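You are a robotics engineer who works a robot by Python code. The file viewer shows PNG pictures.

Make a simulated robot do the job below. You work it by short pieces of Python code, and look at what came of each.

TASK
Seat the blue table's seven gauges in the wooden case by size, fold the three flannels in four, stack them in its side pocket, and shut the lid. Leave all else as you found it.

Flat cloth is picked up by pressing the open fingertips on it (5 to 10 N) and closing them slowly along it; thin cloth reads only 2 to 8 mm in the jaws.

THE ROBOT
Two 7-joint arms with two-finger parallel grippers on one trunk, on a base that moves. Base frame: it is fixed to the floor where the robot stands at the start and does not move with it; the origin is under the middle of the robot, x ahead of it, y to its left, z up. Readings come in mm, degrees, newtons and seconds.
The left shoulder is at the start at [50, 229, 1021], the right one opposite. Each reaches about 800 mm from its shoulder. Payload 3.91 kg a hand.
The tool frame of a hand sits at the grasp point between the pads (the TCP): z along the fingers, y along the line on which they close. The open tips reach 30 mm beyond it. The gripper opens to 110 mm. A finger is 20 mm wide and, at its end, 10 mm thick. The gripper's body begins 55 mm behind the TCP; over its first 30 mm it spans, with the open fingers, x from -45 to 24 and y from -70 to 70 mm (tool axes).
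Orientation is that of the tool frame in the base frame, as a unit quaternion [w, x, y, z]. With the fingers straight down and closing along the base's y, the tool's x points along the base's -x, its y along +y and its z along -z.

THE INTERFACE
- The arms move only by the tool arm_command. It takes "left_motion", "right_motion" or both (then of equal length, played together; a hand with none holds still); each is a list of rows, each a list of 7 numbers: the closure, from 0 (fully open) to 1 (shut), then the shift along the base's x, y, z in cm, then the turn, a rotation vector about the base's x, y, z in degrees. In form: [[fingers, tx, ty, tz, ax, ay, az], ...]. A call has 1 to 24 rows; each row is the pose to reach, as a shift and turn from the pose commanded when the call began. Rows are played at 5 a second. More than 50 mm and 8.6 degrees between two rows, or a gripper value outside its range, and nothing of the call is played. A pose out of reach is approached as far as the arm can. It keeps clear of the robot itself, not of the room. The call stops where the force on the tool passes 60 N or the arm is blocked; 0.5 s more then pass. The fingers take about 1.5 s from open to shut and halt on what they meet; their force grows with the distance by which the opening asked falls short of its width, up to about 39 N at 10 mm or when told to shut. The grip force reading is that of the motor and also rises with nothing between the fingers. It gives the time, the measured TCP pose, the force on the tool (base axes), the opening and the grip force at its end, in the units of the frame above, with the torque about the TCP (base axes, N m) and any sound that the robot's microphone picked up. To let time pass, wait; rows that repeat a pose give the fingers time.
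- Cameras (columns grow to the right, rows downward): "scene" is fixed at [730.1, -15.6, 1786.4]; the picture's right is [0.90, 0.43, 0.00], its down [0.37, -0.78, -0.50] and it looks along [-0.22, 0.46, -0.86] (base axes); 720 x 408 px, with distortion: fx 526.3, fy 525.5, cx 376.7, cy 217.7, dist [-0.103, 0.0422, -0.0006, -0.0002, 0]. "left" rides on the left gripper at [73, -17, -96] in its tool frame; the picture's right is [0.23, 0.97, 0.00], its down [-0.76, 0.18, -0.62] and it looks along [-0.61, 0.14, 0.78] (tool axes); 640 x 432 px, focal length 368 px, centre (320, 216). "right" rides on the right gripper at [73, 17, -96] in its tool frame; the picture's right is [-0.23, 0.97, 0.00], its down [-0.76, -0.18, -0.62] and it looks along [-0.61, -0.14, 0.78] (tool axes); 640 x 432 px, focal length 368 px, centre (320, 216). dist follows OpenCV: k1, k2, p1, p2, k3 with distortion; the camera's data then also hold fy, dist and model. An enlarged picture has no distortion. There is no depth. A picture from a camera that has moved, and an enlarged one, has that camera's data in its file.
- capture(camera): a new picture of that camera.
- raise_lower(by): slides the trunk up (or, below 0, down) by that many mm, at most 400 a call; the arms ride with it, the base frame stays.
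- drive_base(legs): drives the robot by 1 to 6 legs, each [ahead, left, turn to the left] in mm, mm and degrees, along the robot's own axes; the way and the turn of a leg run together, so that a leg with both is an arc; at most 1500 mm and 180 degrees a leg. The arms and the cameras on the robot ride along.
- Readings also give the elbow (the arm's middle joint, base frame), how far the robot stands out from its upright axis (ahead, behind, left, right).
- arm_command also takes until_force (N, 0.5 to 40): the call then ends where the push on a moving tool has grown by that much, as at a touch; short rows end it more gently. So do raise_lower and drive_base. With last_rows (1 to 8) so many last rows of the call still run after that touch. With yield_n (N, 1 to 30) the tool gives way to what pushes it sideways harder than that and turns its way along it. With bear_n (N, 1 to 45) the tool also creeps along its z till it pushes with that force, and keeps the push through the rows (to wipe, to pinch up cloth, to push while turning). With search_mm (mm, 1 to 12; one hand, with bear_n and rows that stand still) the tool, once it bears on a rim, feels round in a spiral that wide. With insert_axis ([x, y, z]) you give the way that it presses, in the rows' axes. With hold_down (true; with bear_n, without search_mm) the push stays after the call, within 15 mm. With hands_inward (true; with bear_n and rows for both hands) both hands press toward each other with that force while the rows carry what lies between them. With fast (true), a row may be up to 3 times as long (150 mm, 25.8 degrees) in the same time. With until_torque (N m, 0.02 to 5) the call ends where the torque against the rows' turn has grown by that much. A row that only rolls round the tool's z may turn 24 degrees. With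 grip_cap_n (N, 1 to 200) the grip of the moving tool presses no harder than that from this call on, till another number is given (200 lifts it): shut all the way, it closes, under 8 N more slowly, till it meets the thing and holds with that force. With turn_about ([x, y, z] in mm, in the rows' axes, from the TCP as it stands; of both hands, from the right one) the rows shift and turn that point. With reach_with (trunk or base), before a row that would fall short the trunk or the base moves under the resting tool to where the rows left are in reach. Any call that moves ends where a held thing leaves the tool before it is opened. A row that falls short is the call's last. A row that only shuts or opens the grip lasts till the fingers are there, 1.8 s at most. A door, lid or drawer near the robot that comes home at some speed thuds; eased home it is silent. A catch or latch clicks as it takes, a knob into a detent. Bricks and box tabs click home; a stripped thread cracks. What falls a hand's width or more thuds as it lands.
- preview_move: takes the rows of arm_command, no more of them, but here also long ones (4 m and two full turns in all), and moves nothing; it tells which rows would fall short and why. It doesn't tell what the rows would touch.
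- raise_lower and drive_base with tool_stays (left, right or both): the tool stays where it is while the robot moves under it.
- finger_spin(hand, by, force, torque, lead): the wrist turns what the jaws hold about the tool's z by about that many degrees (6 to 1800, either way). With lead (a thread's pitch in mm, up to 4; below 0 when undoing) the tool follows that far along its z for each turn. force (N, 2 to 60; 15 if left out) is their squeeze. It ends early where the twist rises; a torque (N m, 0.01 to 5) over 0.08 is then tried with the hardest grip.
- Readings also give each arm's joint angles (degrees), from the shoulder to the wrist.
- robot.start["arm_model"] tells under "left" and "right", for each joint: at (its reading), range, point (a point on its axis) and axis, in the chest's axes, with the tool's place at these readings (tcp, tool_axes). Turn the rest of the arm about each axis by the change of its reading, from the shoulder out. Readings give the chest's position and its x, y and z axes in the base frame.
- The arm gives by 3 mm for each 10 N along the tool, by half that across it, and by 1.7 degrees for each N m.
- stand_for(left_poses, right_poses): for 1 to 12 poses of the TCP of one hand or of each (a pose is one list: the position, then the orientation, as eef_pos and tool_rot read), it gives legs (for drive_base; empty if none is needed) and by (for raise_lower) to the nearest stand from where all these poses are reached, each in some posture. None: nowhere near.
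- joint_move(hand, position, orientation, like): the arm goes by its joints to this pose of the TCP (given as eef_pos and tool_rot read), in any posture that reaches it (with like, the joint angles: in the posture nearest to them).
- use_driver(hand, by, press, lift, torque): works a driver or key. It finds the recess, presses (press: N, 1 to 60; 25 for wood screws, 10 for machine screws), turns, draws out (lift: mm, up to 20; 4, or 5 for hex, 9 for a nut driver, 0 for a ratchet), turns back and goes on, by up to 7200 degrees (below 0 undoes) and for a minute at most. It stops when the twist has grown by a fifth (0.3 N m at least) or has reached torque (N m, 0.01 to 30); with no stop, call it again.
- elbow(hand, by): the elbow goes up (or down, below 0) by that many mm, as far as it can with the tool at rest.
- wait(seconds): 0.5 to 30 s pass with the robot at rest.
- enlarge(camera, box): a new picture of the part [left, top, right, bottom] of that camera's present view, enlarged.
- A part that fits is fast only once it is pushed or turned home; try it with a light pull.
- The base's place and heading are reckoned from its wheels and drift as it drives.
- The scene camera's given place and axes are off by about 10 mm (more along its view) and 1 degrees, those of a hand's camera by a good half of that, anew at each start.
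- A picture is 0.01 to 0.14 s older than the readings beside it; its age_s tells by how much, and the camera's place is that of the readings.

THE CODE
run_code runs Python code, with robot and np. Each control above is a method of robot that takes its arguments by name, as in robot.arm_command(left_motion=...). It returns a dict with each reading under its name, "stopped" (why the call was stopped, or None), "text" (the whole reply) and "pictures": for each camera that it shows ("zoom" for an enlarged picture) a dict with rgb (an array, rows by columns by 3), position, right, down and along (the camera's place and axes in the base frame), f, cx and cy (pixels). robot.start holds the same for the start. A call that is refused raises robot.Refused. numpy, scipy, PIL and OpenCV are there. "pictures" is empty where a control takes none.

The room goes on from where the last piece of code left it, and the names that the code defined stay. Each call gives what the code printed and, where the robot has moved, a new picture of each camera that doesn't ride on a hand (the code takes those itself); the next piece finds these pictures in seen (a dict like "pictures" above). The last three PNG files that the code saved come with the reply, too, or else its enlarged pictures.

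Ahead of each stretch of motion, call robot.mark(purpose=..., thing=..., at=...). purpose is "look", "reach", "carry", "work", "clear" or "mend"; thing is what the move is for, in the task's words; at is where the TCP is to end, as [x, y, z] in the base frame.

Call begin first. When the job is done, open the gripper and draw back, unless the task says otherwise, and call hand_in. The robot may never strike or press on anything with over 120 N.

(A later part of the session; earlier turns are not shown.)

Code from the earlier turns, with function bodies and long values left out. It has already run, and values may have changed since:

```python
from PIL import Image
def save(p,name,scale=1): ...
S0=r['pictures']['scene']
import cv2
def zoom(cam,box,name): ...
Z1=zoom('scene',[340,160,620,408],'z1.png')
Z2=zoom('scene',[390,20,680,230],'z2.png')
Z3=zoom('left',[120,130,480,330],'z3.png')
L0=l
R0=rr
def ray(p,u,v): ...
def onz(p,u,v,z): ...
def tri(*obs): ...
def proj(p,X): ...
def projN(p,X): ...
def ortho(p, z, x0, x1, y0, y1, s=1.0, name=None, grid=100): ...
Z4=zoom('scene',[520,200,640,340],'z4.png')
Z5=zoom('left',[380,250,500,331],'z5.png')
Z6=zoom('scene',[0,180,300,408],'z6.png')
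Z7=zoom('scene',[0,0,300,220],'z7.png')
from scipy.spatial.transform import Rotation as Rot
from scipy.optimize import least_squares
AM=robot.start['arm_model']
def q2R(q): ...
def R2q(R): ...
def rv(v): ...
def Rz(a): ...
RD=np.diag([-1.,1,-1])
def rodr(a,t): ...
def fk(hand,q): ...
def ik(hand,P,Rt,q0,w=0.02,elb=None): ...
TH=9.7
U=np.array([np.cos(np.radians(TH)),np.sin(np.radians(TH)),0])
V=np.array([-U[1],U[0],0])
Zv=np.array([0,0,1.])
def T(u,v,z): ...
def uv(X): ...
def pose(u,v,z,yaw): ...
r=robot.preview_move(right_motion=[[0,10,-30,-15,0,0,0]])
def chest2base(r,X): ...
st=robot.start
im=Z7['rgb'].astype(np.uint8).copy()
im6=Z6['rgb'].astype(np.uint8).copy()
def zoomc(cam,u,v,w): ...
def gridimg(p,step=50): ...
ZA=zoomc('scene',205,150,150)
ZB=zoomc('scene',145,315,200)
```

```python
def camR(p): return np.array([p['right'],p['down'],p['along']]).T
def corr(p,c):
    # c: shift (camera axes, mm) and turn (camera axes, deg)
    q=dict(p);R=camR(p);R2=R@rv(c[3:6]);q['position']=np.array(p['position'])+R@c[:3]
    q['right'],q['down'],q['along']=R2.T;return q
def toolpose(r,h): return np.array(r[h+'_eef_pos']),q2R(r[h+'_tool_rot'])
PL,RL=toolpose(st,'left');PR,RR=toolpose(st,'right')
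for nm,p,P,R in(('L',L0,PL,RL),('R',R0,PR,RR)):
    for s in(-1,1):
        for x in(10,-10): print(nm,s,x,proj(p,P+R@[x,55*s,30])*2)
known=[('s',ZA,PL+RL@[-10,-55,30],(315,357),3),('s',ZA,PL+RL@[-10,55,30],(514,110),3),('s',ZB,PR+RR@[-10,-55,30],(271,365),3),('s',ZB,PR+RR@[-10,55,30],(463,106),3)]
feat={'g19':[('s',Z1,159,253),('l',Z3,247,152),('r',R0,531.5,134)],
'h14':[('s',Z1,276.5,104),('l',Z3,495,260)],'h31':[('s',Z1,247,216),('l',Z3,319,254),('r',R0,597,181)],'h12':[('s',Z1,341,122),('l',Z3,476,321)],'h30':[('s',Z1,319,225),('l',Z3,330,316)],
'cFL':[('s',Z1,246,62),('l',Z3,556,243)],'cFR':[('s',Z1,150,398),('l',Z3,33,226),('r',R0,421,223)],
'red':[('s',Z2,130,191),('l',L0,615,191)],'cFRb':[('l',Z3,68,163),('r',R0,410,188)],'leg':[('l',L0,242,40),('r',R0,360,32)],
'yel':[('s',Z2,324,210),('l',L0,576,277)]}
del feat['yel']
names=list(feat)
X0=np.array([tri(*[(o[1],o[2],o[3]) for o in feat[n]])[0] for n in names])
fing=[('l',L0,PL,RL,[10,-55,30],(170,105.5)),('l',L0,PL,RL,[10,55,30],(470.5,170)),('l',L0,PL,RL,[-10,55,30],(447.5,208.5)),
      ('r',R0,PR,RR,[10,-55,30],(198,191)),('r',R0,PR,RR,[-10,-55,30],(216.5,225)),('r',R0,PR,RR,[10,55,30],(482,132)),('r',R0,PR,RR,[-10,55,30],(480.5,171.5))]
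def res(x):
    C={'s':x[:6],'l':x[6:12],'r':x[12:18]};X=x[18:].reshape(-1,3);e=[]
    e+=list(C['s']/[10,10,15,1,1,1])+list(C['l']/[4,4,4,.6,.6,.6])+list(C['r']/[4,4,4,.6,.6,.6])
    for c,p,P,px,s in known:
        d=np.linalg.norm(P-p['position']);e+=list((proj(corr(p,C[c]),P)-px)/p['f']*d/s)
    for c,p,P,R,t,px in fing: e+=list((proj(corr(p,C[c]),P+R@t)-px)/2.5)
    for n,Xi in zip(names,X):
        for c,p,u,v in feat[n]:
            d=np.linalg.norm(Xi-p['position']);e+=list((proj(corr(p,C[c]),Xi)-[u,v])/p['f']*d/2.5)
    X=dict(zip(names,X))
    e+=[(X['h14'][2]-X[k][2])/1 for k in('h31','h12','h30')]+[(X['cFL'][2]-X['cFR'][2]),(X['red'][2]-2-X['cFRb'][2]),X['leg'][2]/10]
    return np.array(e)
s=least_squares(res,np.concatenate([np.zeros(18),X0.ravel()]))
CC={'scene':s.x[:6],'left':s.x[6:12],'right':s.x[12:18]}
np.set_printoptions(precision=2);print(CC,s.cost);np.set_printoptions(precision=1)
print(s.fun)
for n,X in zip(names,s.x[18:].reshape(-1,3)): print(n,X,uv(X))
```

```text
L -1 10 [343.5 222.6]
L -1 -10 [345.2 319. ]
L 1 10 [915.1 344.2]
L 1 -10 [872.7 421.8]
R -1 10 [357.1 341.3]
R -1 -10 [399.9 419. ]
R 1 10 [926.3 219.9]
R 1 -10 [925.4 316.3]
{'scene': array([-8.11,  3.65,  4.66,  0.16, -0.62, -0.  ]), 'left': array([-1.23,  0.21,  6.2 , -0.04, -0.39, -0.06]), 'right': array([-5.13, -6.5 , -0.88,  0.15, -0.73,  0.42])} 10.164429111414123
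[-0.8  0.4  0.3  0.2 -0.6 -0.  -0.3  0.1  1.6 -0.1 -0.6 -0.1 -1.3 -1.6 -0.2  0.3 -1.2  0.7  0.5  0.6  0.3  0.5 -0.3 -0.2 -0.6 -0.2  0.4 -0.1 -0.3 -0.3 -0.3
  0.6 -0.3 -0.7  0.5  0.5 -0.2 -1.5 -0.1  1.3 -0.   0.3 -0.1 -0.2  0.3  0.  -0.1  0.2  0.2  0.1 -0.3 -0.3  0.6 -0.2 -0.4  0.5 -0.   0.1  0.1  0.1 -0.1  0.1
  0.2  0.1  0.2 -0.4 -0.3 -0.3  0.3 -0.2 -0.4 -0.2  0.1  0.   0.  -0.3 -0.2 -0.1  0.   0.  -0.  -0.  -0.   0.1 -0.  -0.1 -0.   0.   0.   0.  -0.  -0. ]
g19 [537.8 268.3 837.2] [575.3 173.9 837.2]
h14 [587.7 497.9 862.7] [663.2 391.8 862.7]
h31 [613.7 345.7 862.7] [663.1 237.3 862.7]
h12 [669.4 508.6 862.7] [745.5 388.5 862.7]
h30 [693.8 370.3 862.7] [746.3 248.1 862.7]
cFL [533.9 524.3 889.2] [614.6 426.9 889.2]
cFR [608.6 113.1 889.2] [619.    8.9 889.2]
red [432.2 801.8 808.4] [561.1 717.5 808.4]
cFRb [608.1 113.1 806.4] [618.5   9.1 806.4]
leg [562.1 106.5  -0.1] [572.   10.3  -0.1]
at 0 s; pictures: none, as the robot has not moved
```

```python
def cs(p): return corr(p,CC['scene'])
def cl(p): return corr(p,CC['left'])
def cr(p): return corr(p,CC['right'])
ZT=806
for n,(u,v) in dict(FL=(157,38),BL=(585,116)).items(): print(n,uv(onz(cs(Z2),u,v,ZT)))
print('front',uv(onz(cs(Z1),80,408,ZT)),'back',uv(onz(cs(Z1),643,405,ZT)),'FR',uv(onz(cr(R0),381.5,149,ZT)),uv(onz(cr(R0),444,318,ZT)))
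print('case BL',uv(onz(cs(Z1),399,96,889)))
o,d=ray(cs(Z1),492,13);t=(427-o@V)/(d@V);print('lid top',uv(o+t*d))
print('g14',uv(onz(cs(Z4),337,237,ZT+33)),'r12',uv(onz(cs(Z4),329,348,ZT+20)),'r?',uv(onz(cs(Z4),293,112,ZT+20)),'g25',uv(onz(cl(Z5),268,340,ZT+33)),uv(onz(cl(Z5),254,277,ZT)))
print('r12 dia',np.linalg.norm(onz(cs(Z4),301,348,ZT+20)-onz(cs(Z4),358,348,ZT+20)),'r? dia',np.linalg.norm(onz(cs(Z4),303,79,ZT+20)-onz(cs(Z4),296,146,ZT+20)))
for n,P in dict(red=[(86,342),(130,191),(322,226)],yel=[(136,164),(179,44),(353,79),(324,210)],wh=[(358,210),(377,83),(561,116),(558,255)]).items(): print(n,[uv(onz(cs(Z2),u,v,ZT+2))[:2] for u,v in P])
print('comp',uv(onz(cs(S0),305,155,0)),uv(onz(cs(S0),330,110,250)),uv(onz(cs(S0),400,120,250)),uv(onz(cl(L0),570,64,0)))
def swivels(hand,base,chz,Pw,Rw):
    # all postures over the elbow circle. base=(x,y,heading)
    Rb=Rz(base[2]);o=np.array([base[0],base[1],chz]);P=Rb.T@(Pw-o);Rt=Rb.T@Rw
    out=[];sg=1 if hand=='left' else -1
    S=np.array(AM[hand]['point'][1]);W=P-190*Rt[:,2];n=(W-S);D=np.linalg.norm(n);n/=D
    if D>609: return D,out
    a=(310.6**2-300.6**2+D*D)/(2*D);rad=np.sqrt(310.6**2-a*a)
    e1=Zv-n*n[2];e1/=np.linalg.norm(e1);e2=np.cross(e1,n)*sg
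    for ph in range(-60,181,30):
        E=S+a*n+rad*(np.cos(np.radians(ph))*e1+np.sin(np.radians(ph))*e2)
        best=None
        for q0 in ([60,60,0,80,0,60,0],[120,40,-90*(-sg),80,0,80,0],AM[hand]['at'],[10,120,25*sg,80,-30*sg,80,90],[10,120,25*sg,80,-30*sg,80,-90]):
            rg=np.array(AM[hand]['range'])
            def f(q):
                p,R,pts=fk(hand,q);return np.concatenate([p-P,Rot.from_matrix(R@Rt.T).as_rotvec()*300,pts[3]-E])
            s=least_squares(f,np.clip(q0,rg[:,0]+2,rg[:,1]-2),bounds=(rg[:,0],rg[:,1]),max_nfev=25)
            if s.cost<4: best=s.x;break
        out.append((ph,uv(Rb@E+o),best))
    return D,out
import time
t0=time.time()
b=T(640,-240,0);base=(b[0],b[1],TH+90+30)
for nm,P,yaw in(('r12',(970,280,835),60),('g14',(965,355,845),60),('h12',(745,388,890),20),('near',(980,60,840),60)):
    D,out=swivels('right',base,1200,T(*P),Rz(TH+yaw)@RD)
    print(nm,D)
    for o in out: print('  ',o)
print(time.time()-t0)
```

```text
FL [ 530.1 1011.2  806. ]
BL [1123.6 1013.4  806. ]
front [539.   -8.9 806. ] back [1131.5  162.9  806. ] FR [538.  -10.8 806. ] [965.7  -9.9 806. ]
case BL [805.8 428.3 889. ]
lid top [ 860.3  427.  1082.4]
g14 [959.6 352.7 839. ] r12 [965.1 277.9 826. ] r? [923.9 449.4 826. ] g25 [840.7 490.4 839. ] [846.5 494.2 806. ]
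r12 dia 37.437608023169595 r? dia 56.449904338860044
red [array([566.5, 476.7]), array([561.3, 716.9]), array([807.9, 725.2])]
yel [array([557.9, 764.4]), array([ 563.6, 1004.9]), array([812.2, 999.4]), array([806.6, 752. ])]
wh [array([848.2, 763.5]), array([ 845.2, 1000.3]), array([1091.6, 1002.4]), array([1093.8,  757. ])]
comp [  27.4 1076.2    0. ] [ 141.4 1136.3  250. ] [ 414.6 1159.2  250. ] [ 588.6 1096.7    0. ]
r12 431.696188858819
   (-60, array([ 739.7,  219.4, 1208.5]), None)
   (-30, array([ 825.1,  217.5, 1280.9]), None)
   (0, array([ 929. ,  185.3, 1307.3]), array([ -53.3,  132.7,  -28.4,   97.7,   -1.4,   16.3, -172. ]))
   (30, array([1023.6,  131.6, 1280.9]), array([ -35.4,  112.7,  -23.6,   97.7,  -66.3,   30. , -123.4]))
   (60, array([1083.5,   70.7, 1208.5]), array([  41.8,   95.1,  -79.4,   97.7,  -91.1,   52.4, -116.7]))
   (90, array([1092.7,   19. , 1109.6]), array([ -40. ,   69.2,   23.8,   97.7, -108.7,   74.9, -121. ]))
   (120, array([1048.7,   -9.8, 1010.8]), array([ -21.3,   49. ,   27.8,   97.7, -127.4,   95.1, -131.8]))
   (150, array([963.3,  -7.8, 938.4]), array([  -5.7,   30.3,   38.1,   97.7, -150.9,  110.1, -149.4]))
   (180, array([859.4,  24.4, 911.9]), None)
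g14 491.29889794453254
   (-60, array([ 752.4,  222.4, 1201. ]), None)
   (-30, array([ 822.6,  221.7, 1263.7]), None)
   (0, array([ 911.1,  199.6, 1286.6]), array([ -61.1,  134.7,  -21.5,   80.5,    0. ,   29.4, -169.2]))
   (30, array([ 994.3,  162.1, 1263.7]), array([ -53.9,  116.1,   -4. ,   80.5,  -50. ,   37.9, -136.9]))
   (60, array([1049.8,  119.2, 1201. ]), array([ 107.5,   82.2, -142.6,   80.6,  -80.6,   55.8, -125.7]))
   (90, array([1062.8,   82.4, 1115.4]), array([  -1.2,   75. ,  -11.5,   80.5, -103.2,   75.3, -126.4]))
   (120, array([1029.8,   61.5, 1029.8]), array([  -1.1,   56. ,   11.8,   80.5, -125.2,   93.2, -134.4]))
   (150, array([959.6,  62.2, 967.2]), array([   8.3,   38.1,   28.1,   80.5, -150.6,  106.4, -149.1]))
   (180, array([871.1,  84.3, 944.2]), None)
h12 490.05555090657185
   (-60, array([ 618.6,  158.3, 1227. ]), None)
   (-30, array([ 682.4,  184.1, 1291.8]), None)
   (0, array([ 771.9,  203.1, 1315.5]), None)
   (30, array([ 863.1,  210.3, 1291.8]), array([-63.6, 141.5,  13.9,  81. , 134.1, -42.5, 107.5]))
   (60, array([ 931.6,  203.7, 1227. ]), array([ 102.2,   55. , -132.3,   80.9,  -76.4,   59.8,  -60.4]))
   (90, array([ 959. ,  185.1, 1138.5]), array([ 67.6,  60.4, -79.4,  80.9, -99.5,  79.4, -59.6]))
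   (120, array([ 938. ,  159.5, 1050. ]), array([  39.9,   49.6,  -33.2,   80.9, -122.1,   97.8,  -66.6]))
   (150, array([874.2, 133.7, 985.2]), array([  31.8,   31.5,   -4.6,   80.9, -148.6,  111.7,  -81. ]))
   (180, array([784.7, 114.6, 961.4]), None)
near 277.31347246239955
   (-60, array([ 813.8,  228. , 1215.8]), None)
   (-30, array([ 924.9,  191.9, 1294.5]), array([-58.8, 133.9, -48.6, 133.6, 129.2,  30.7,  46.4]))
   (0, array([1030.2,  102.8, 1323.3]), array([-19.6, 118.9, -67.9, 133.6,  -0.1, -16.5, 160.5]))
   (30, array([1101.5,  -15.2, 1294.5]), array([  39.6,  117.8, -108. ,  133.6, -129.2,   30.7,  -85.5]))
   (60, array([1119.7, -130.6, 1215.8]), array([  81.6,  131.8, -130.3,  133.6, -122. ,   53.8, -109.6]))
   (90, array([1079.9, -212.5, 1108.2]), None)
   (120, array([ 992.8, -238.9, 1000.7]), array([ -50.9,   11.5,   51.3,  133.6, -136.3,   98.4, -144.9]))
   (150, array([ 881.7, -202.7,  922. ]), array([ -28.2,   -3.5,   62.6,  133.6, -154.3,  114.5, -168.7]))
   (180, array([ 776.4, -113.7,  893.2]), None)
2.5762596130371094
at 0 s; pictures: none, as the robot has not moved
```

```python
LOG=[];last=dict(robot.start)
def upd(r):
    global last
    last={**last,**{k:v for k,v in r.items() if k not in('pictures',)}};LOG.append(r['text']);return r
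def twist(dx,dy,th):
    t=np.radians(th)
    if abs(t)<1e-6: return [dx,dy,0]
    Vm=np.array([[np.sin(t),-(1-np.cos(t))],[1-np.cos(t),np.sin(t)]])/t
    a=np.linalg.solve(Vm,[dx,dy]);return [float(a[0]),float(a[1]),float(th)]
def legto(x,y,h):
    x0,y0,h0=last['robot x, y, heading'];d=Rz(-h0)@np.array([x-x0,y-y0,0]);return twist(d[0],d[1],(h-h0+180)%360-180)
def L3(X): return [round(float(a),1) for a in X]
B1=T(547,-232,0)
robot.mark(purpose='reach',thing='gauge 19',at=L3(T(575,174,855)))
r=upd(robot.raise_lower(by=245));print(r['text'])
lg=legto(B1[0],B1[1],TH+120);print(lg)
r=upd(robot.drive_base(legs=[[a/2 for a in lg]]));print(r['text'])
def cap(c): 
    p=robot.capture(camera=c)['pictures'][c];return p
L1=cap('left');R1=cap('right');save(L1,'l.png',1.5);save(R1,'r.png',1.5);st1=dict(last)
```

```text
time: 3.4
left_eef_pos: [283.8, 304.2, 1430.2]
left_tool_rot: [0.0, 0.002, 1.0, 0.002]
left_contact_force: [-0.1, -0.4, -0.2]
left_wrist_torque: [0.05, -0.03, 0.01]
left_grip_width: 110.0
left_grip_force: 0.1
left_joint angles: [9.3, 140.8, 25.8, 98.0, -31.3, 108.0, -154.1]
left_elbow: [27.9, 418.1, 1512.1]
right_eef_pos: [346.6, 45.4, 1424.0]
right_tool_rot: [0.003, -0.002, 1.0, -0.003]
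right_contact_force: [0.1, 0.0, 0.3]
right_wrist_torque: [0.01, 0.01, 0.0]
right_grip_width: 110.0
right_grip_force: 0.1
right_joint angles: [151.9, -0.8, -109.9, 66.2, -27.0, 101.6, -118.2]
right_elbow: [201.9, -206.0, 1536.9]
trunk travel left (down, up): [-486.0, 17.0]
robot x, y, heading: [0.9, -1.7, 0.3]
stands out: [400.0, 300.0, 490.0, 300.0]
chest position: [-0.1, -0.2, 1266.5]
chest axes: [[1.0, 0.0, 0.0001], [0.0, 1.0, 0.0], [-0.0001, 0.0, 1.0]]
[152.15563887459908, -724.7527004614594, 129.39999999999998]
time: 7.2
left_eef_pos: [89.9, 133.4, 1430.7]
left_tool_rot: [0.0, -0.534, 0.845, 0.002]
left_contact_force: [0.1, 0.1, -0.3]
left_wrist_torque: [0.0, 0.01, 0.01]
left_grip_width: 110.0
left_grip_force: 0.1
left_joint angles: [9.3, 140.9, 25.8, 97.7, -31.3, 108.1, -154.2]
left_elbow: [-121.0, -50.0, 1512.1]
right_eef_pos: [351.0, 80.2, 1424.7]
right_tool_rot: [0.004, -0.537, 0.843, -0.001]
right_contact_force: [-0.2, 0.0, 0.1]
right_wrist_torque: [0.01, -0.02, -0.01]
right_grip_width: 110.0
right_grip_force: 0.0
right_joint angles: [151.9, -0.9, -109.9, 65.8, -27.0, 101.9, -118.3]
right_elbow: [516.9, -158.0, 1536.0]
trunk travel left (down, up): [-486.0, 17.0]
robot x, y, heading: [246.8, -256.1, 64.8]
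stands out: [400.0, 300.0, 490.0, 300.0]
chest position: [244.8, -253.1, 1265.7]
chest axes: [[0.4254, 0.905, 0.0], [-0.905, 0.4254, -0.0002], [-0.0002, 0.0001, 1.0]]
at 7 s; pictures: scene, l.png, r.png
```

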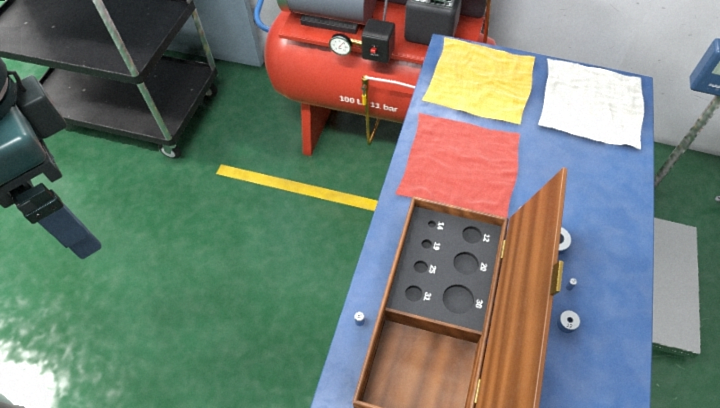

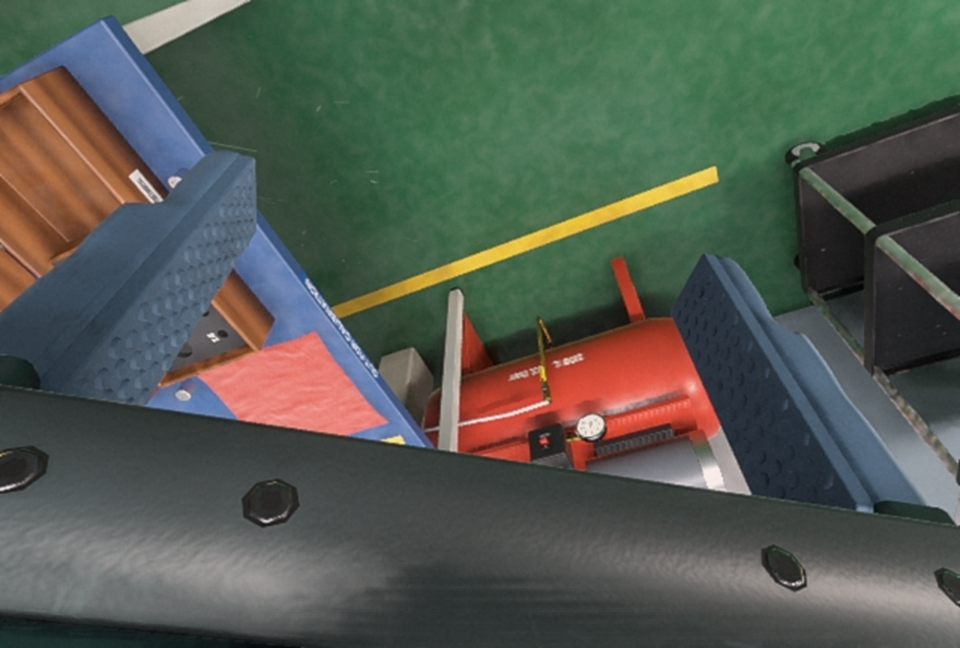

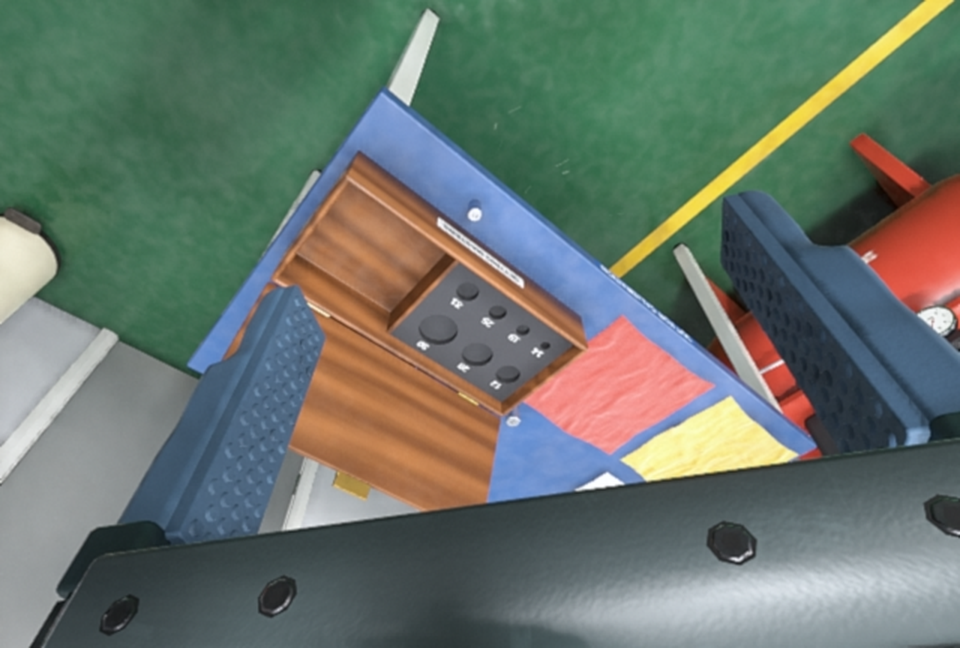

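```python
R1a=zoomc('right',235,315,110);R1b=zoomc('right',325,225,200)
S1a=zoomc('scene',556,278,120)
save(R1a,'a.png')
print('corner',uv(onz(cr(R1),385/1.5,91/1.5,ZT)),uv(onz(cr(R1),188/1.5,363/1.5,ZT)))
r=upd(robot.drive_base(legs=[legto(B1[0],B1[1],TH+120)]));print(r['text'])
L2=cap('left');R2=cap('right');save(R2,'r.png',1.5);st2=dict(last)
save(S1a,'b.png')
```

```text
corner [537.2   4.1 806. ] [1145.    10.9  806. ]
time: 14.3
left_eef_pos: [110.8, -68.6, 1430.9]
left_tool_rot: [0.002, 0.844, -0.537, -0.001]
left_contact_force: [0.0, 0.3, 0.1]
left_wrist_torque: [-0.03, 0.01, 0.0]
left_grip_width: 110.0
left_grip_force: 0.1
left_joint angles: [9.3, 140.9, 25.8, 97.6, -31.3, 108.2, -154.2]
left_elbow: [117.9, -348.1, 1511.8]
right_eef_pos: [317.9, 99.1, 1425.0]
right_tool_rot: [-0.003, 0.846, -0.534, -0.001]
right_contact_force: [0.2, 0.1, 0.0]
right_wrist_torque: [-0.02, 0.03, -0.01]
right_grip_width: 110.0
right_grip_force: 0.0
right_joint angles: [152.0, -0.9, -109.9, 65.8, -27.0, 101.9, -118.3]
right_elbow: [607.1, 75.0, 1536.1]
trunk travel left (down, up): [-486.0, 17.0]
robot x, y, heading: [505.4, -195.4, 115.4]
stands out: [400.0, 300.0, 490.0, 300.0]
chest position: [507.4, -194.9, 1266.0]
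chest axes: [[-0.4277, 0.9039, 0.0], [-0.9039, -0.4277, 0.0], [0.0, 0.0, 1.0]]
stops so far: 1
stopped in leg 1: the robot was blocked (the scanner: something stands in the base's way); the commanded pose is now the measured one
at 14 s; pictures: scene, a.png, r.png, b.png
```

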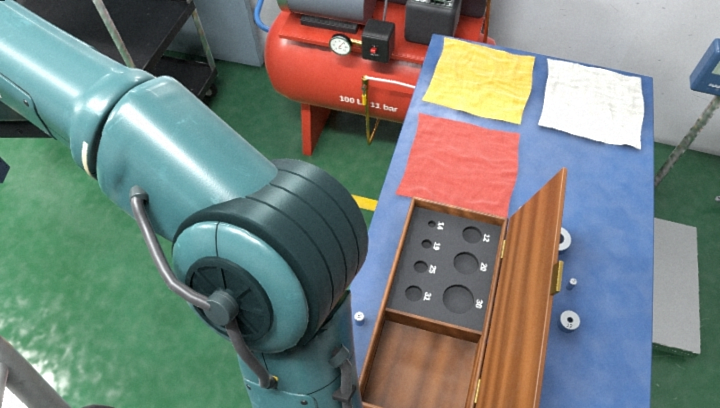

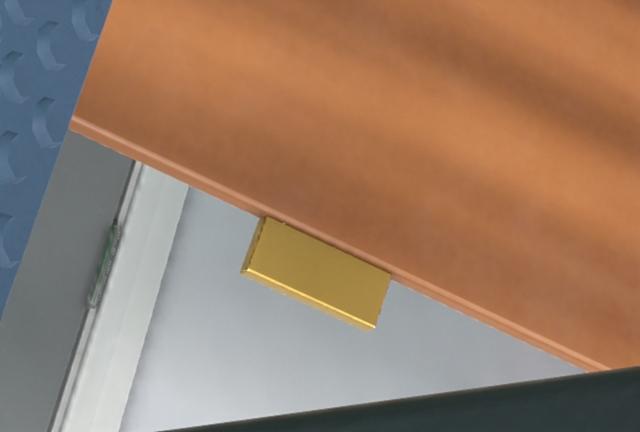

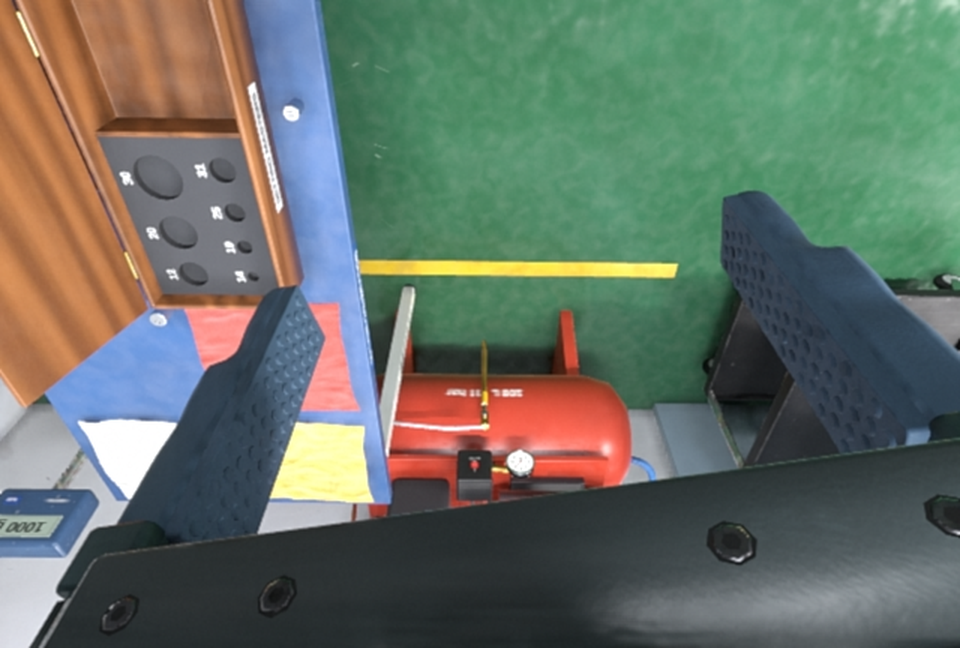

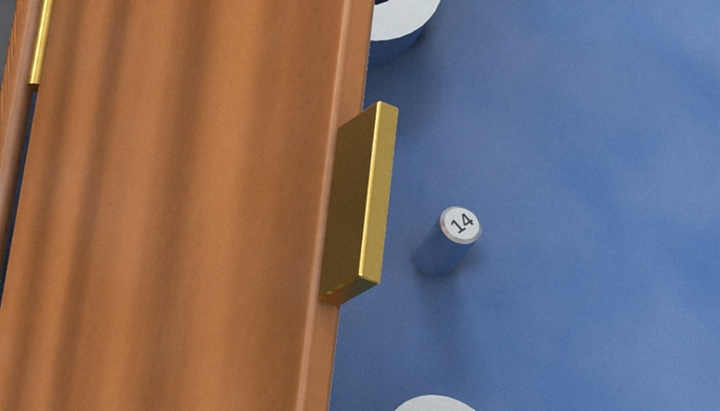

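```python
print('now',uv(np.array(last['robot x, y, heading'][:2]+[0])))
print('leg FR',uv(onz(cr(R1),430/1.5,12/1.5,0)),uv(onz(cr(R1),438/1.5,17/1.5,0)),'leg BR',uv(onz(cr(R1),317/1.5,172/1.5,0)),'FL',uv(onz(cr(R1),680/1.5,245/1.5,0)),uv(onz(cr(R2),408/1.5,288/1.5,0)))
for nm,p,pts in(('R1',R1,dict(g19=(474,214,838),h30=(438,329,863),h14=(545,346,863),g25=(513,422,838))),('R2',R2,dict(g19=(291,113,838),h30=(158,177,863),h14=(253,277,863),g25=(158,320,838)))):
    print(nm,{k:uv(onz(cr(p),a/1.5,b/1.5,z)) for k,(a,b,z) in pts.items()})
for k,a,b in(('g19',(474,214),(291,113)),('h30',(438,329),(158,177)),('h14',(545,346),(253,277))):
    X,e=tri((cr(R1),a[0]/1.5,a[1]/1.5),(cr(R2),b[0]/1.5,b[1]/1.5));print(k,uv(X),e)
print('tab',uv(tri((cr(R1a),243,270),(cs(S1a),361,274))[0]),uv(tri((cr(R1a),376,324),(cs(S1a),380,101))[0]))
print('comp',uv(onz(cr(R2),566/1.5,311/1.5,0)),uv(onz(cr(R1),858/1.5,140/1.5,0)),uv(tri((cr(R2),484/1.5,343/1.5),(cs(S0),368,143))[0]),uv(tri((cr(R2),484/1.5,427/1.5),(cs(S0),365,78))[0]))
for cu,cv_,h in((690,-285,140),(720,-270,150),(760,-235,160)):
  b=T(cu,cv_,0);base=(b[0],b[1],TH+h);print('STAND',cu,cv_,h,uv(b+Rz(TH+h)@[50,-229,0]))
  for nm,P,yaw in(('g14',(960,353,850),70),('h12',(745,388,890),10)):
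    D,out=swivels('right',base,1266,T(*P),Rz(TH+yaw)@RD)
    print(nm,D)
    for o in out[1:-1]: print('  ',o)
```

```text
now [ 465.3 -277.8    0. ]
leg FR [579.2  26.7   0. ] [574.7  48.    0. ] leg BR [1117.7   34.6    0. ] FL [ 566.7 1017.7    0. ] [ 557.2 1037.9   -0. ]
R1 {'g19': array([577.9, 186. , 838. ]), 'h30': array([751.3, 264.5, 863. ]), 'h14': array([666.3, 411.1, 863. ]), 'g25': array([849.1, 517.2, 838. ])}
R2 {'g19': array([565.8, 191.2, 838. ]), 'h30': array([739.5, 268.5, 863. ]), 'h14': array([653.5, 416.4, 863. ]), 'g25': array([834.3, 521.8, 838. ])}
g19 [ 504.5  128.  1020.4] [2.0, 2.0]
h30 [ 630.6  184.4 1040. ] [1.5, 1.5]
h14 [ 561.9  283.3 1052.1] [1.7, 1.7]
tab [ 867.8  203.3 1104.6] [ 868.   253.5 1101.3]
comp [  16.  1113.4    0. ] [  40.4 1106.2   -0. ] [ 305.1 1087.3  187.8] [ 305.7 1073.1  544.5]
STAND 690 -285 140 [798.9 -77.4   0. ]
g14 512.1581632613463
   (-30, array([ 825.6,  231.7, 1280. ]), None)
   (0, array([ 907.1,  211.7, 1300. ]), None)
   (30, array([ 981.7,  173.3, 1280. ]), array([ -20.7,   96.3,  -42.4,   73.7,  -52.2,   34.6, -148.1]))
   (60, array([1029.5,  126.6, 1225.2]), array([ -65. ,   77.5,   26.9,   73.7,  -83.6,   51.5, -138.1]))
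   (90, array([1037.5,   84.3, 1150.4]), array([ -41.4,   61.6,   28.9,   73.7, -106.7,   69.5, -140. ]))
   (120, array([1003.7,   57.7, 1075.6]), array([ -24.5,   46.9,   39.5,   73.7, -128.8,   85.6, -148.6]))
   (150, array([ 937.1,   53.9, 1020.8]), array([  -7.8,   34.7,   52.8,   73.7, -153.1,   97.1, -162.7]))
h12 504.11494278280543
   (-30, array([ 679.1,  205.8, 1309.8]), None)
   (0, array([ 764. ,  224.2, 1331.3]), None)
   (30, array([ 850.8,  225.7, 1309.8]), None)
   (60, array([ 916.3,  209.7, 1251. ]), array([  87.8,   75.2, -124.2,   76.4,  -80.8,   54.6,  -51.5]))
   (90, array([ 942.9,  180.8, 1170.8]), array([  21.9,   71.6,  -36.6,   76.4, -104. ,   73.3,  -52.4]))
   (120, array([ 923.6,  146.4, 1090.5]), array([   9.1,   54.3,   -1. ,   76.4, -126.4,   90.3,  -60.4]))
   (150, array([ 863.5,  116. , 1031.7]), array([  13.3,   36.5,   19.9,   76.4, -151.6,  102.6,  -74.6]))
STAND 720 -270 150 [791.2 -46.7   0. ]
g14 489.19742142349617
   (-30, array([ 821.9,  261.4, 1290.8]), None)
   (0, array([ 910.7,  236.2, 1312.6]), None)
   (30, array([ 990.6,  190.1, 1290.8]), array([  55.8,  104.1, -120. ,   81.2,  -58.6,   31.3, -143.4]))
   (60, array([1040.3,  135.5, 1231.3]), array([  99. ,  117. , -137.6,   81.2,  -88. ,   50.2, -134.8]))
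   (90, array([1046.5,   87. , 1150.1]), array([ -57.2,   49. ,   45.6,   81.2, -109. ,   69.7, -138.1]))
   (120, array([1007.4,   57.6, 1068.9]), array([ -37.2,   36.7,   55.1,   81.2, -129.7,   86.9, -147.9]))
   (150, array([ 933.6,   55.1, 1009.4]), array([ -17.4,   27.5,   67.7,   81.2, -153.3,   99.3, -163.3]))
h12 475.0549270593535
   (-30, array([ 665. ,  231.2, 1323.7]), None)
   (0, array([ 759.5,  251.4, 1347.4]), array([-59.9, 130.1, -24. ,  85.5,  -0. ,  23.4, -93.9]))
   (30, array([ 856.2,  251.5, 1323.7]), array([-47.8, 111.1, -11.9,  85.5, -56.3,  33.6, -55.4]))
   (60, array([ 929. ,  231.6, 1258.9]), array([-37.6,  91.2,   0.4,  85.5, -85.5,  53.1, -45.6]))
   (90, array([ 958.6,  196.9, 1170.5]), array([ -25.2,   71.2,   10.5,   85.5, -106.4,   73.5,  -48. ]))
   (120, array([ 937. ,  156.7, 1082. ]), array([ -13.3,   52. ,   22.5,   85.5, -127.1,   91.9,  -57.2]))
   (150, array([ 869.9,  121.9, 1017.3]), array([  -0. ,   34.5,   35.8,   85.5, -151.5,  105.4,  -73. ]))
STAND 760 -235 160 [791.3  -2.7   0. ]
g14 453.9295554504125
   (-30, array([ 823.5,  304. , 1303.3]), array([ -56.2,  108.6,  -58.5,   91.6, -109.4,  -27.4,  -57.8]))
   (0, array([ 921.8,  272.5, 1327.1]), array([  18.6,  105.9, -109.8,   91.6,    2.7,   13.4,  172. ]))
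   (30, array([1008.4,  216.3, 1303.3]), array([  67.9,  118.2, -134.2,   91.6,  -70.6,   27.4, -133. ]))
   (60, array([1060.1,  150.5, 1238.4]), array([  93.9,  133.2, -134.1,   91.6,  -95. ,   48.9, -128.6]))
   (90, array([1063. ,   92.8, 1149.6]), array([ -65.1,   33.1,   53.7,   91.6, -112.7,   70.1, -134.6]))
   (120, array([1016.4,   58.5, 1060.9]), array([ -44.6,   22.3,   65.6,   91.6, -131.3,   88.5, -146.3]))
   (150, array([932.8,  56.9, 996. ]), array([ -23.3,   16. ,   80. ,   91.6, -153.7,  101.9, -163.5]))
h12 435.19769101519006
   (-30, array([ 651.6,  265.2, 1338. ]), None)
   (0, array([ 756.6,  290. , 1363.9]), array([-48. , 124.2, -36.7,  96.7,  -0. ,  15.4, -93.2]))
   (30, array([ 864.6,  290.4, 1338. ]), array([-13.7, 107.2, -47.5,  96.7, -67.7,  29.3, -42.3]))
   (60, array([ 946.5,  266.4, 1267. ]), array([  79. ,  103.1, -117.7,   96.7,  -92.2,   51.6,  -36.2]))
   (90, array([ 980.4,  224.2, 1170. ]), array([ 127.2,  118.6, -142.9,   96.7, -109.7,   73.8,  -41. ]))
   (120, array([ 957.3,  175.3, 1073. ]), array([ -30.3,   43.9,   39.6,   96.7, -128.3,   93.7,  -52. ]))
   (150, array([ 883.3,  132.7, 1002. ]), array([ -11.4,   28. ,   48.9,   96.7, -151.6,  108.4,  -69.7]))
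at 14 s; pictures: none, as the robot has not moved
```

```python
def standpose(legs):
    x,y,h=last['robot x, y, heading']
    for a,b,t in legs:
        tt=np.radians(t)
        d=np.array([a,b]) if abs(t)<1e-6 else np.array([[np.sin(tt),-(1-np.cos(tt))],[1-np.cos(tt),np.sin(tt)]])/tt@[a,b]
        d=Rz(h)[:2,:2]@d;x+=d[0];y+=d[1];h+=t
    return np.array([*uv(np.array([x,y,0]))[:2],h-TH])
def sf(lp=None,rp=None):
    kw={}
    if lp: kw['left_poses']=[pose(*p) for p in lp]
    if rp: kw['right_poses']=[pose(*p) for p in rp]
    try:
        r=robot.stand_for(**kw)
    except Exception as e: return str(e)
    return (standpose(r['legs']),r['by']) if r.get('legs') is not None else r['text']
for v in (200,300,370,450,520,600):
    print('R',v,sf(rp=[(960,v,850,70)]),'both',sf(lp=[(700,v,850,90)],rp=[(960,v,850,90)]))
for u in (700,760,820,860,900,950):
    print('front both',u,sf(lp=[(u,740,840,0)],rp=[(u,500,840,0)]),sf(lp=[(u,1010,840,0)],rp=[(u,780,840,0)]))
print(sf(rp=[(960,370,850,70),(745,405,890,10),(660,410,890,10),(570,190,850,10),(965,295,850,70)]))
```

```text
R 200 (array([ 465.3, -277.8,  105.7]), -100.0) both (array([ 846.6, -248.5,  105.7]), -100.0)
R 300 (array([ 702.2, -289.1,  105.7]), -200.0) both (array([ 846.6, -248.5,   90.7]), -200.0)
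R 370 (array([ 774.4, -268.8,  120.7]), -200.0) both (array([354.8, 392.4,  15.7]), -200.0)
R 450 (array([302.9, 299.9, 105.7]), -100.0) both (array([302.9, 299.9,  45.7]), -200.0)
R 520 (array([302.9, 299.9, 105.7]), -100.0) both (array([302.9, 299.9,  45.7]), -200.0)
R 600 (array([302.9, 299.9, 105.7]), -200.0) both (array([345.8, 701.5,  15.7]), -200.0)
front both 700 (array([282.6, 372.1,  15.7]), -100.0) (array([293.9, 609. ,  15.7]), -200.0)
front both 760 (array([354.8, 392.4,  15.7]), -200.0) (array([345.8, 701.5,  15.7]), -200.0)
front both 820 (array([354.8, 392.4,  15.7]), -200.0) (array([345.8, 701.5,  15.7]), -200.0)
front both 860 (array([354.8, 392.4,  15.7]), -200.0) (array([345.8, 701.5,  15.7]), -200.0)
front both 900 (array([334.5, 464.6,  15.7]), -200.0) (array([345.8, 701.5,  15.7]), -200.0)
front both 950 legs: None
by: None legs: None
by: None
(array([ 702.2, -289.1,  165.7]), -200.0)
at 14 s; pictures: scene
```

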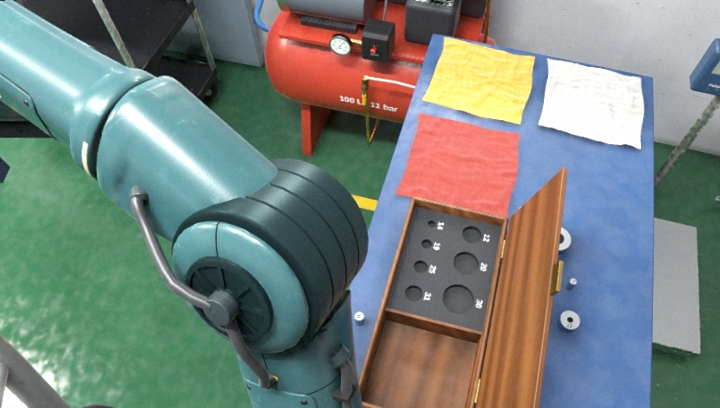

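```python
B1=T(690,-300,0)
r=upd(robot.drive_base(legs=[legto(B1[0],B1[1],TH+150)]));print(r['text'])
L3p=cap('left');R3=cap('right');save(R3,'r.png',1.5);st3=dict(last)
print(uv(np.array(last['right_eef_pos'])),uv(np.array(last['right_elbow'])))
```

```text
time: 16.6
left_eef_pos: [355.6, -367.4, 1431.3]
left_tool_rot: [0.001, 0.984, -0.181, -0.002]
left_contact_force: [0.0, 0.2, -0.3]
left_wrist_torque: [-0.03, 0.0, 0.0]
left_grip_width: 110.0
left_grip_force: 0.1
left_joint angles: [9.3, 140.9, 25.8, 97.7, -31.3, 108.1, -154.2]
left_elbow: [555.0, -562.9, 1510.8]
right_eef_pos: [387.5, -102.6, 1424.9]
right_tool_rot: [-0.003, 0.984, -0.176, -0.003]
right_contact_force: [0.3, 0.3, -0.2]
right_wrist_torque: [-0.03, 0.04, -0.01]
right_grip_width: 110.0
right_grip_force: 0.0
right_joint angles: [152.0, -0.9, -109.9, 65.8, -27.0, 101.9, -118.4]
right_elbow: [611.0, 81.1, 1535.9]
trunk travel left (down, up): [-486.0, 17.0]
robot x, y, heading: [726.9, -181.8, 159.2]
stands out: [400.0, 300.0, 490.0, 300.0]
chest position: [728.2, -181.9, 1265.7]
chest axes: [[-0.9362, 0.3514, 0.0006], [-0.3514, -0.9362, 0.0002], [0.0007, -0.0001, 1.0]]
stops so far: 1
[ 364.7 -166.4 1424.9] [ 615.9  -23.  1535.9]
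at 17 s; pictures: scene, r.png
```

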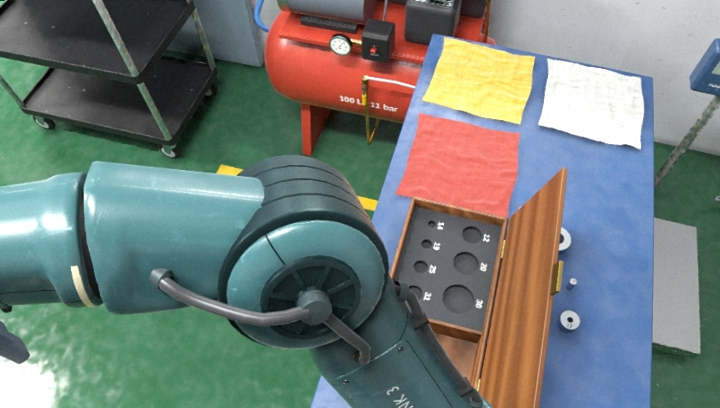

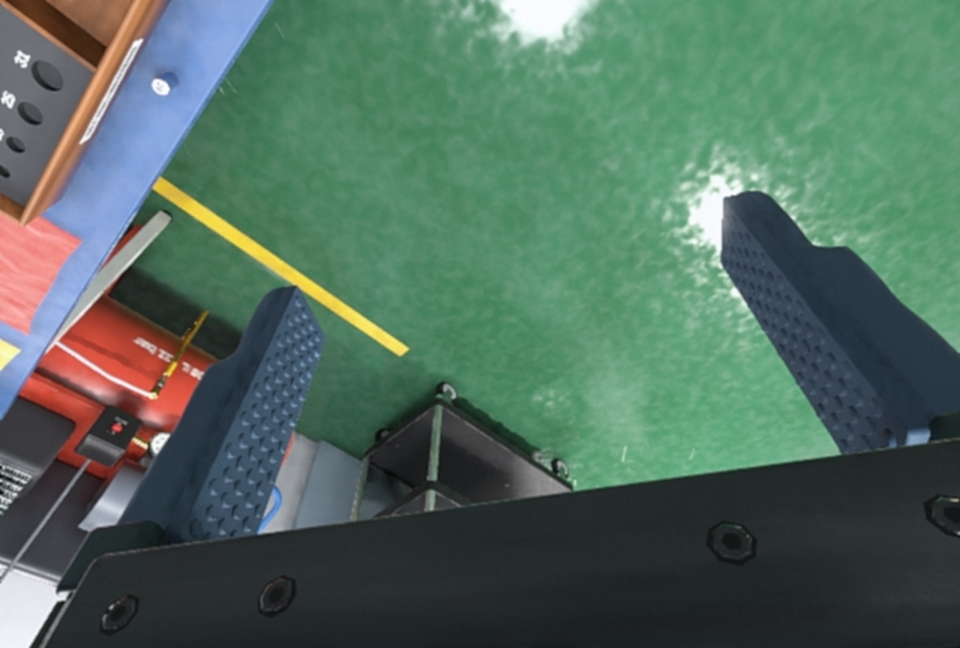

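```python
from scipy.spatial.transform import Slerp
GR={'left':0.0,'right':0.0}
def clos(w): return float(np.clip(1-w/110,0,1))
def cur(h): return toolpose(last,h)
def RY(yaw,tilt=0,roll=0):
    # yaw from table U; tilt>0: fingers point forward (away from the camera side)
    return Rz(TH+yaw)@rv([0,-tilt,0])@rv([roll,0,0])@RD
def dense(h,wps,blend=60,start=None):
    P0,R0_=cur(h) if start is None else start
    Ps=[P0];Rs=[R0_];Gs=[GR[h]]
    for w in wps:
        Ps.append(np.array(w[0],float) if w[0] is not None else Ps[-1]);Rs.append(w[1] if len(w)>1 and w[1] is not None else Rs[-1]);Gs.append(clos(w[2]) if len(w)>2 and w[2] is not None else Gs[-1])
    Ps=np.array(Ps);n=len(Ps)-1
    sl=Slerp(np.arange(n+1),Rot.from_matrix(np.array(Rs)))
    ts=np.linspace(0,n,n*100+1);P=np.stack([np.interp(ts,np.arange(n+1),Ps[:,k]) for k in range(3)],1)
    for i in range(1,n):
        la=np.linalg.norm(Ps[i]-Ps[i-1]);lb=np.linalg.norm(Ps[i+1]-Ps[i])
        if min(la,lb)<1: continue
        bl=blend[i-1] if isinstance(blend,(list,tuple)) else blend
        fa=min(.5,bl/la);fb=min(.5,bl/lb)
        if bl<=0: continue
        A=Ps[i]+(Ps[i-1]-Ps[i])*fa;B=Ps[i]+(Ps[i+1]-Ps[i])*fb
        m=(ts>i-fa)&(ts<i+fb);s=np.interp(ts[m],[i-fa,i,i+fb],[0,.5,1])[:,None]
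        P[m]=(1-s)**2*A+2*s*(1-s)*Ps[i]+s*s*B
    return P,sl(ts),np.interp(ts,np.arange(n+1),Gs)
def plan(W,step=46,astep=8.0,blend=60,ease=True,nmin=1):
    D={h:dense(h,w,blend) for h,w in W.items()}
    c=None
    for h,(P,R,G) in D.items():
        dp=np.linalg.norm(np.diff(P,axis=0),axis=1)/step;da=np.degrees((R[1:]*R[:-1].inv()).magnitude())/astep;dg=np.abs(np.diff(G))/0.14
        m=np.maximum(np.maximum(dp,da),dg);c=m if c is None else np.maximum(c,m)
    S=np.concatenate([[0],np.cumsum(c+1e-9)]);tot=S[-1]
    if ease and tot>1.5:
        n=max(int(np.ceil(tot+1.0)),nmin);wt=np.ones(n);wt[0]=.55;wt[-1]=.45
    else:
        n=max(int(np.ceil(tot)),nmin);wt=np.ones(n)
    s=np.cumsum(wt)/wt.sum()*tot;fi=np.interp(s,S,np.arange(len(S)))
    out={}
    for h,(P,R,G) in D.items():
        idx=np.arange(len(S));sl=Slerp(idx,R)
        out[h]=[(np.array([np.interp(f,idx,P[:,k]) for k in range(3)]),sl(min(f,idx[-1])).as_matrix(),float(np.interp(f,idx,G))) for f in fi]
    return out
def torows(seq,ref):
    P0,R0_=ref
    return [[round(float(np.clip(g,0,1)),4)]+[round(float(a),3) for a in (P-P0)/10]+[round(float(a),3) for a in np.degrees(Rot.from_matrix(R@R0_.T).as_rotvec())] for P,R,g in seq]
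def show(r,hs=('right',)):
    for h in hs:
        P,R=toolpose(r,h);x=-R[:,0]
        print(h,'t',r['time'],'tcp',uv(P),'yaw %.1f'%(np.degrees(np.arctan2(R[1,1],R[0,1]))-90-TH),'z',uv(R[:,2])*100,'F',r[h+'_contact_force'],'w',r[h+'_grip_width'],'gf',r[h+'_grip_force'],'elb',uv(np.array(r[h+'_elbow'])),'q',np.array(r[h+'_joint angles']),'chz',r['chest position'][2])
    known_=('time','left_','right_','trunk travel','robot x','stands out','chest ','stops so far')
    for ln in r['text'].split('\n'):
        if not ln.startswith(known_) or 'mean' in ln: print('   >',ln)
def run(pl,quiet=False,check=True,hold=0,**kw):
    hs=list(pl);pl={h:list(s)+[s[-1]]*hold for h,s in pl.items()};n=len(pl[hs[0]]);ref={h:cur(h) for h in hs}
    k=int(np.ceil(n/24));cuts=[round(i*n/k) for i in range(k+1)]
    for a,b in zip(cuts[:-1],cuts[1:]):
        rows={h+'_motion':torows(pl[h][a:b],ref[h]) for h in hs}
        if check:
            pv=robot.preview_move(**rows)
            if 'every row is in reach' not in pv['text']: print('PREVIEW:',pv['text']);return None
        r=upd(robot.arm_command(**rows,**kw))
        for h in hs: ref[h]=pl[h][b-1][:2];GR[h]=pl[h][b-1][2]
        if r['stopped']: break
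    if not quiet or r['stopped']: show(r,hs)
    return r
def go(h,wps,step=46,astep=8.0,blend=60,ease=True,nmin=1,**kw): return run(plan({h:wps},step,astep,blend,ease,nmin),**kw)
VIEWS={}
def snap(h,name,scale=1.5,f=None):
    p=cap(h);p['P'],p['R']=cur(h);p['hand']=h;p['w']=last[h+'_grip_width'];VIEWS[name]=p
    if f: save(p,f,scale)
    return p
robot.mark(purpose='reach',thing='gauge 19',at=L3(T(568,192,855)))
r=go('right',[(T(470,60,1290),RY(75),90),(T(545,200,1050),RY(0),70)],blend=150)
if r: V1=snap('right','V1',2,'r.png')
```

```text
right t 21.2 tcp [ 544.6  200.8 1049.6] yaw -0.4 z [  -0.2   -0.4 -100. ] F [0.0, 0.0, 0.2] w 70.0 gf 0.0 elb [ 840.9  219.5 1288. ] q [ 112.8   77.8 -120.6  116.8  -89.2   80.5    7.7] chz 1266.0
   > right joints allow a turn about the tool's z of: [160.0, -180.0]
at 21 s; pictures: scene, r.png
```

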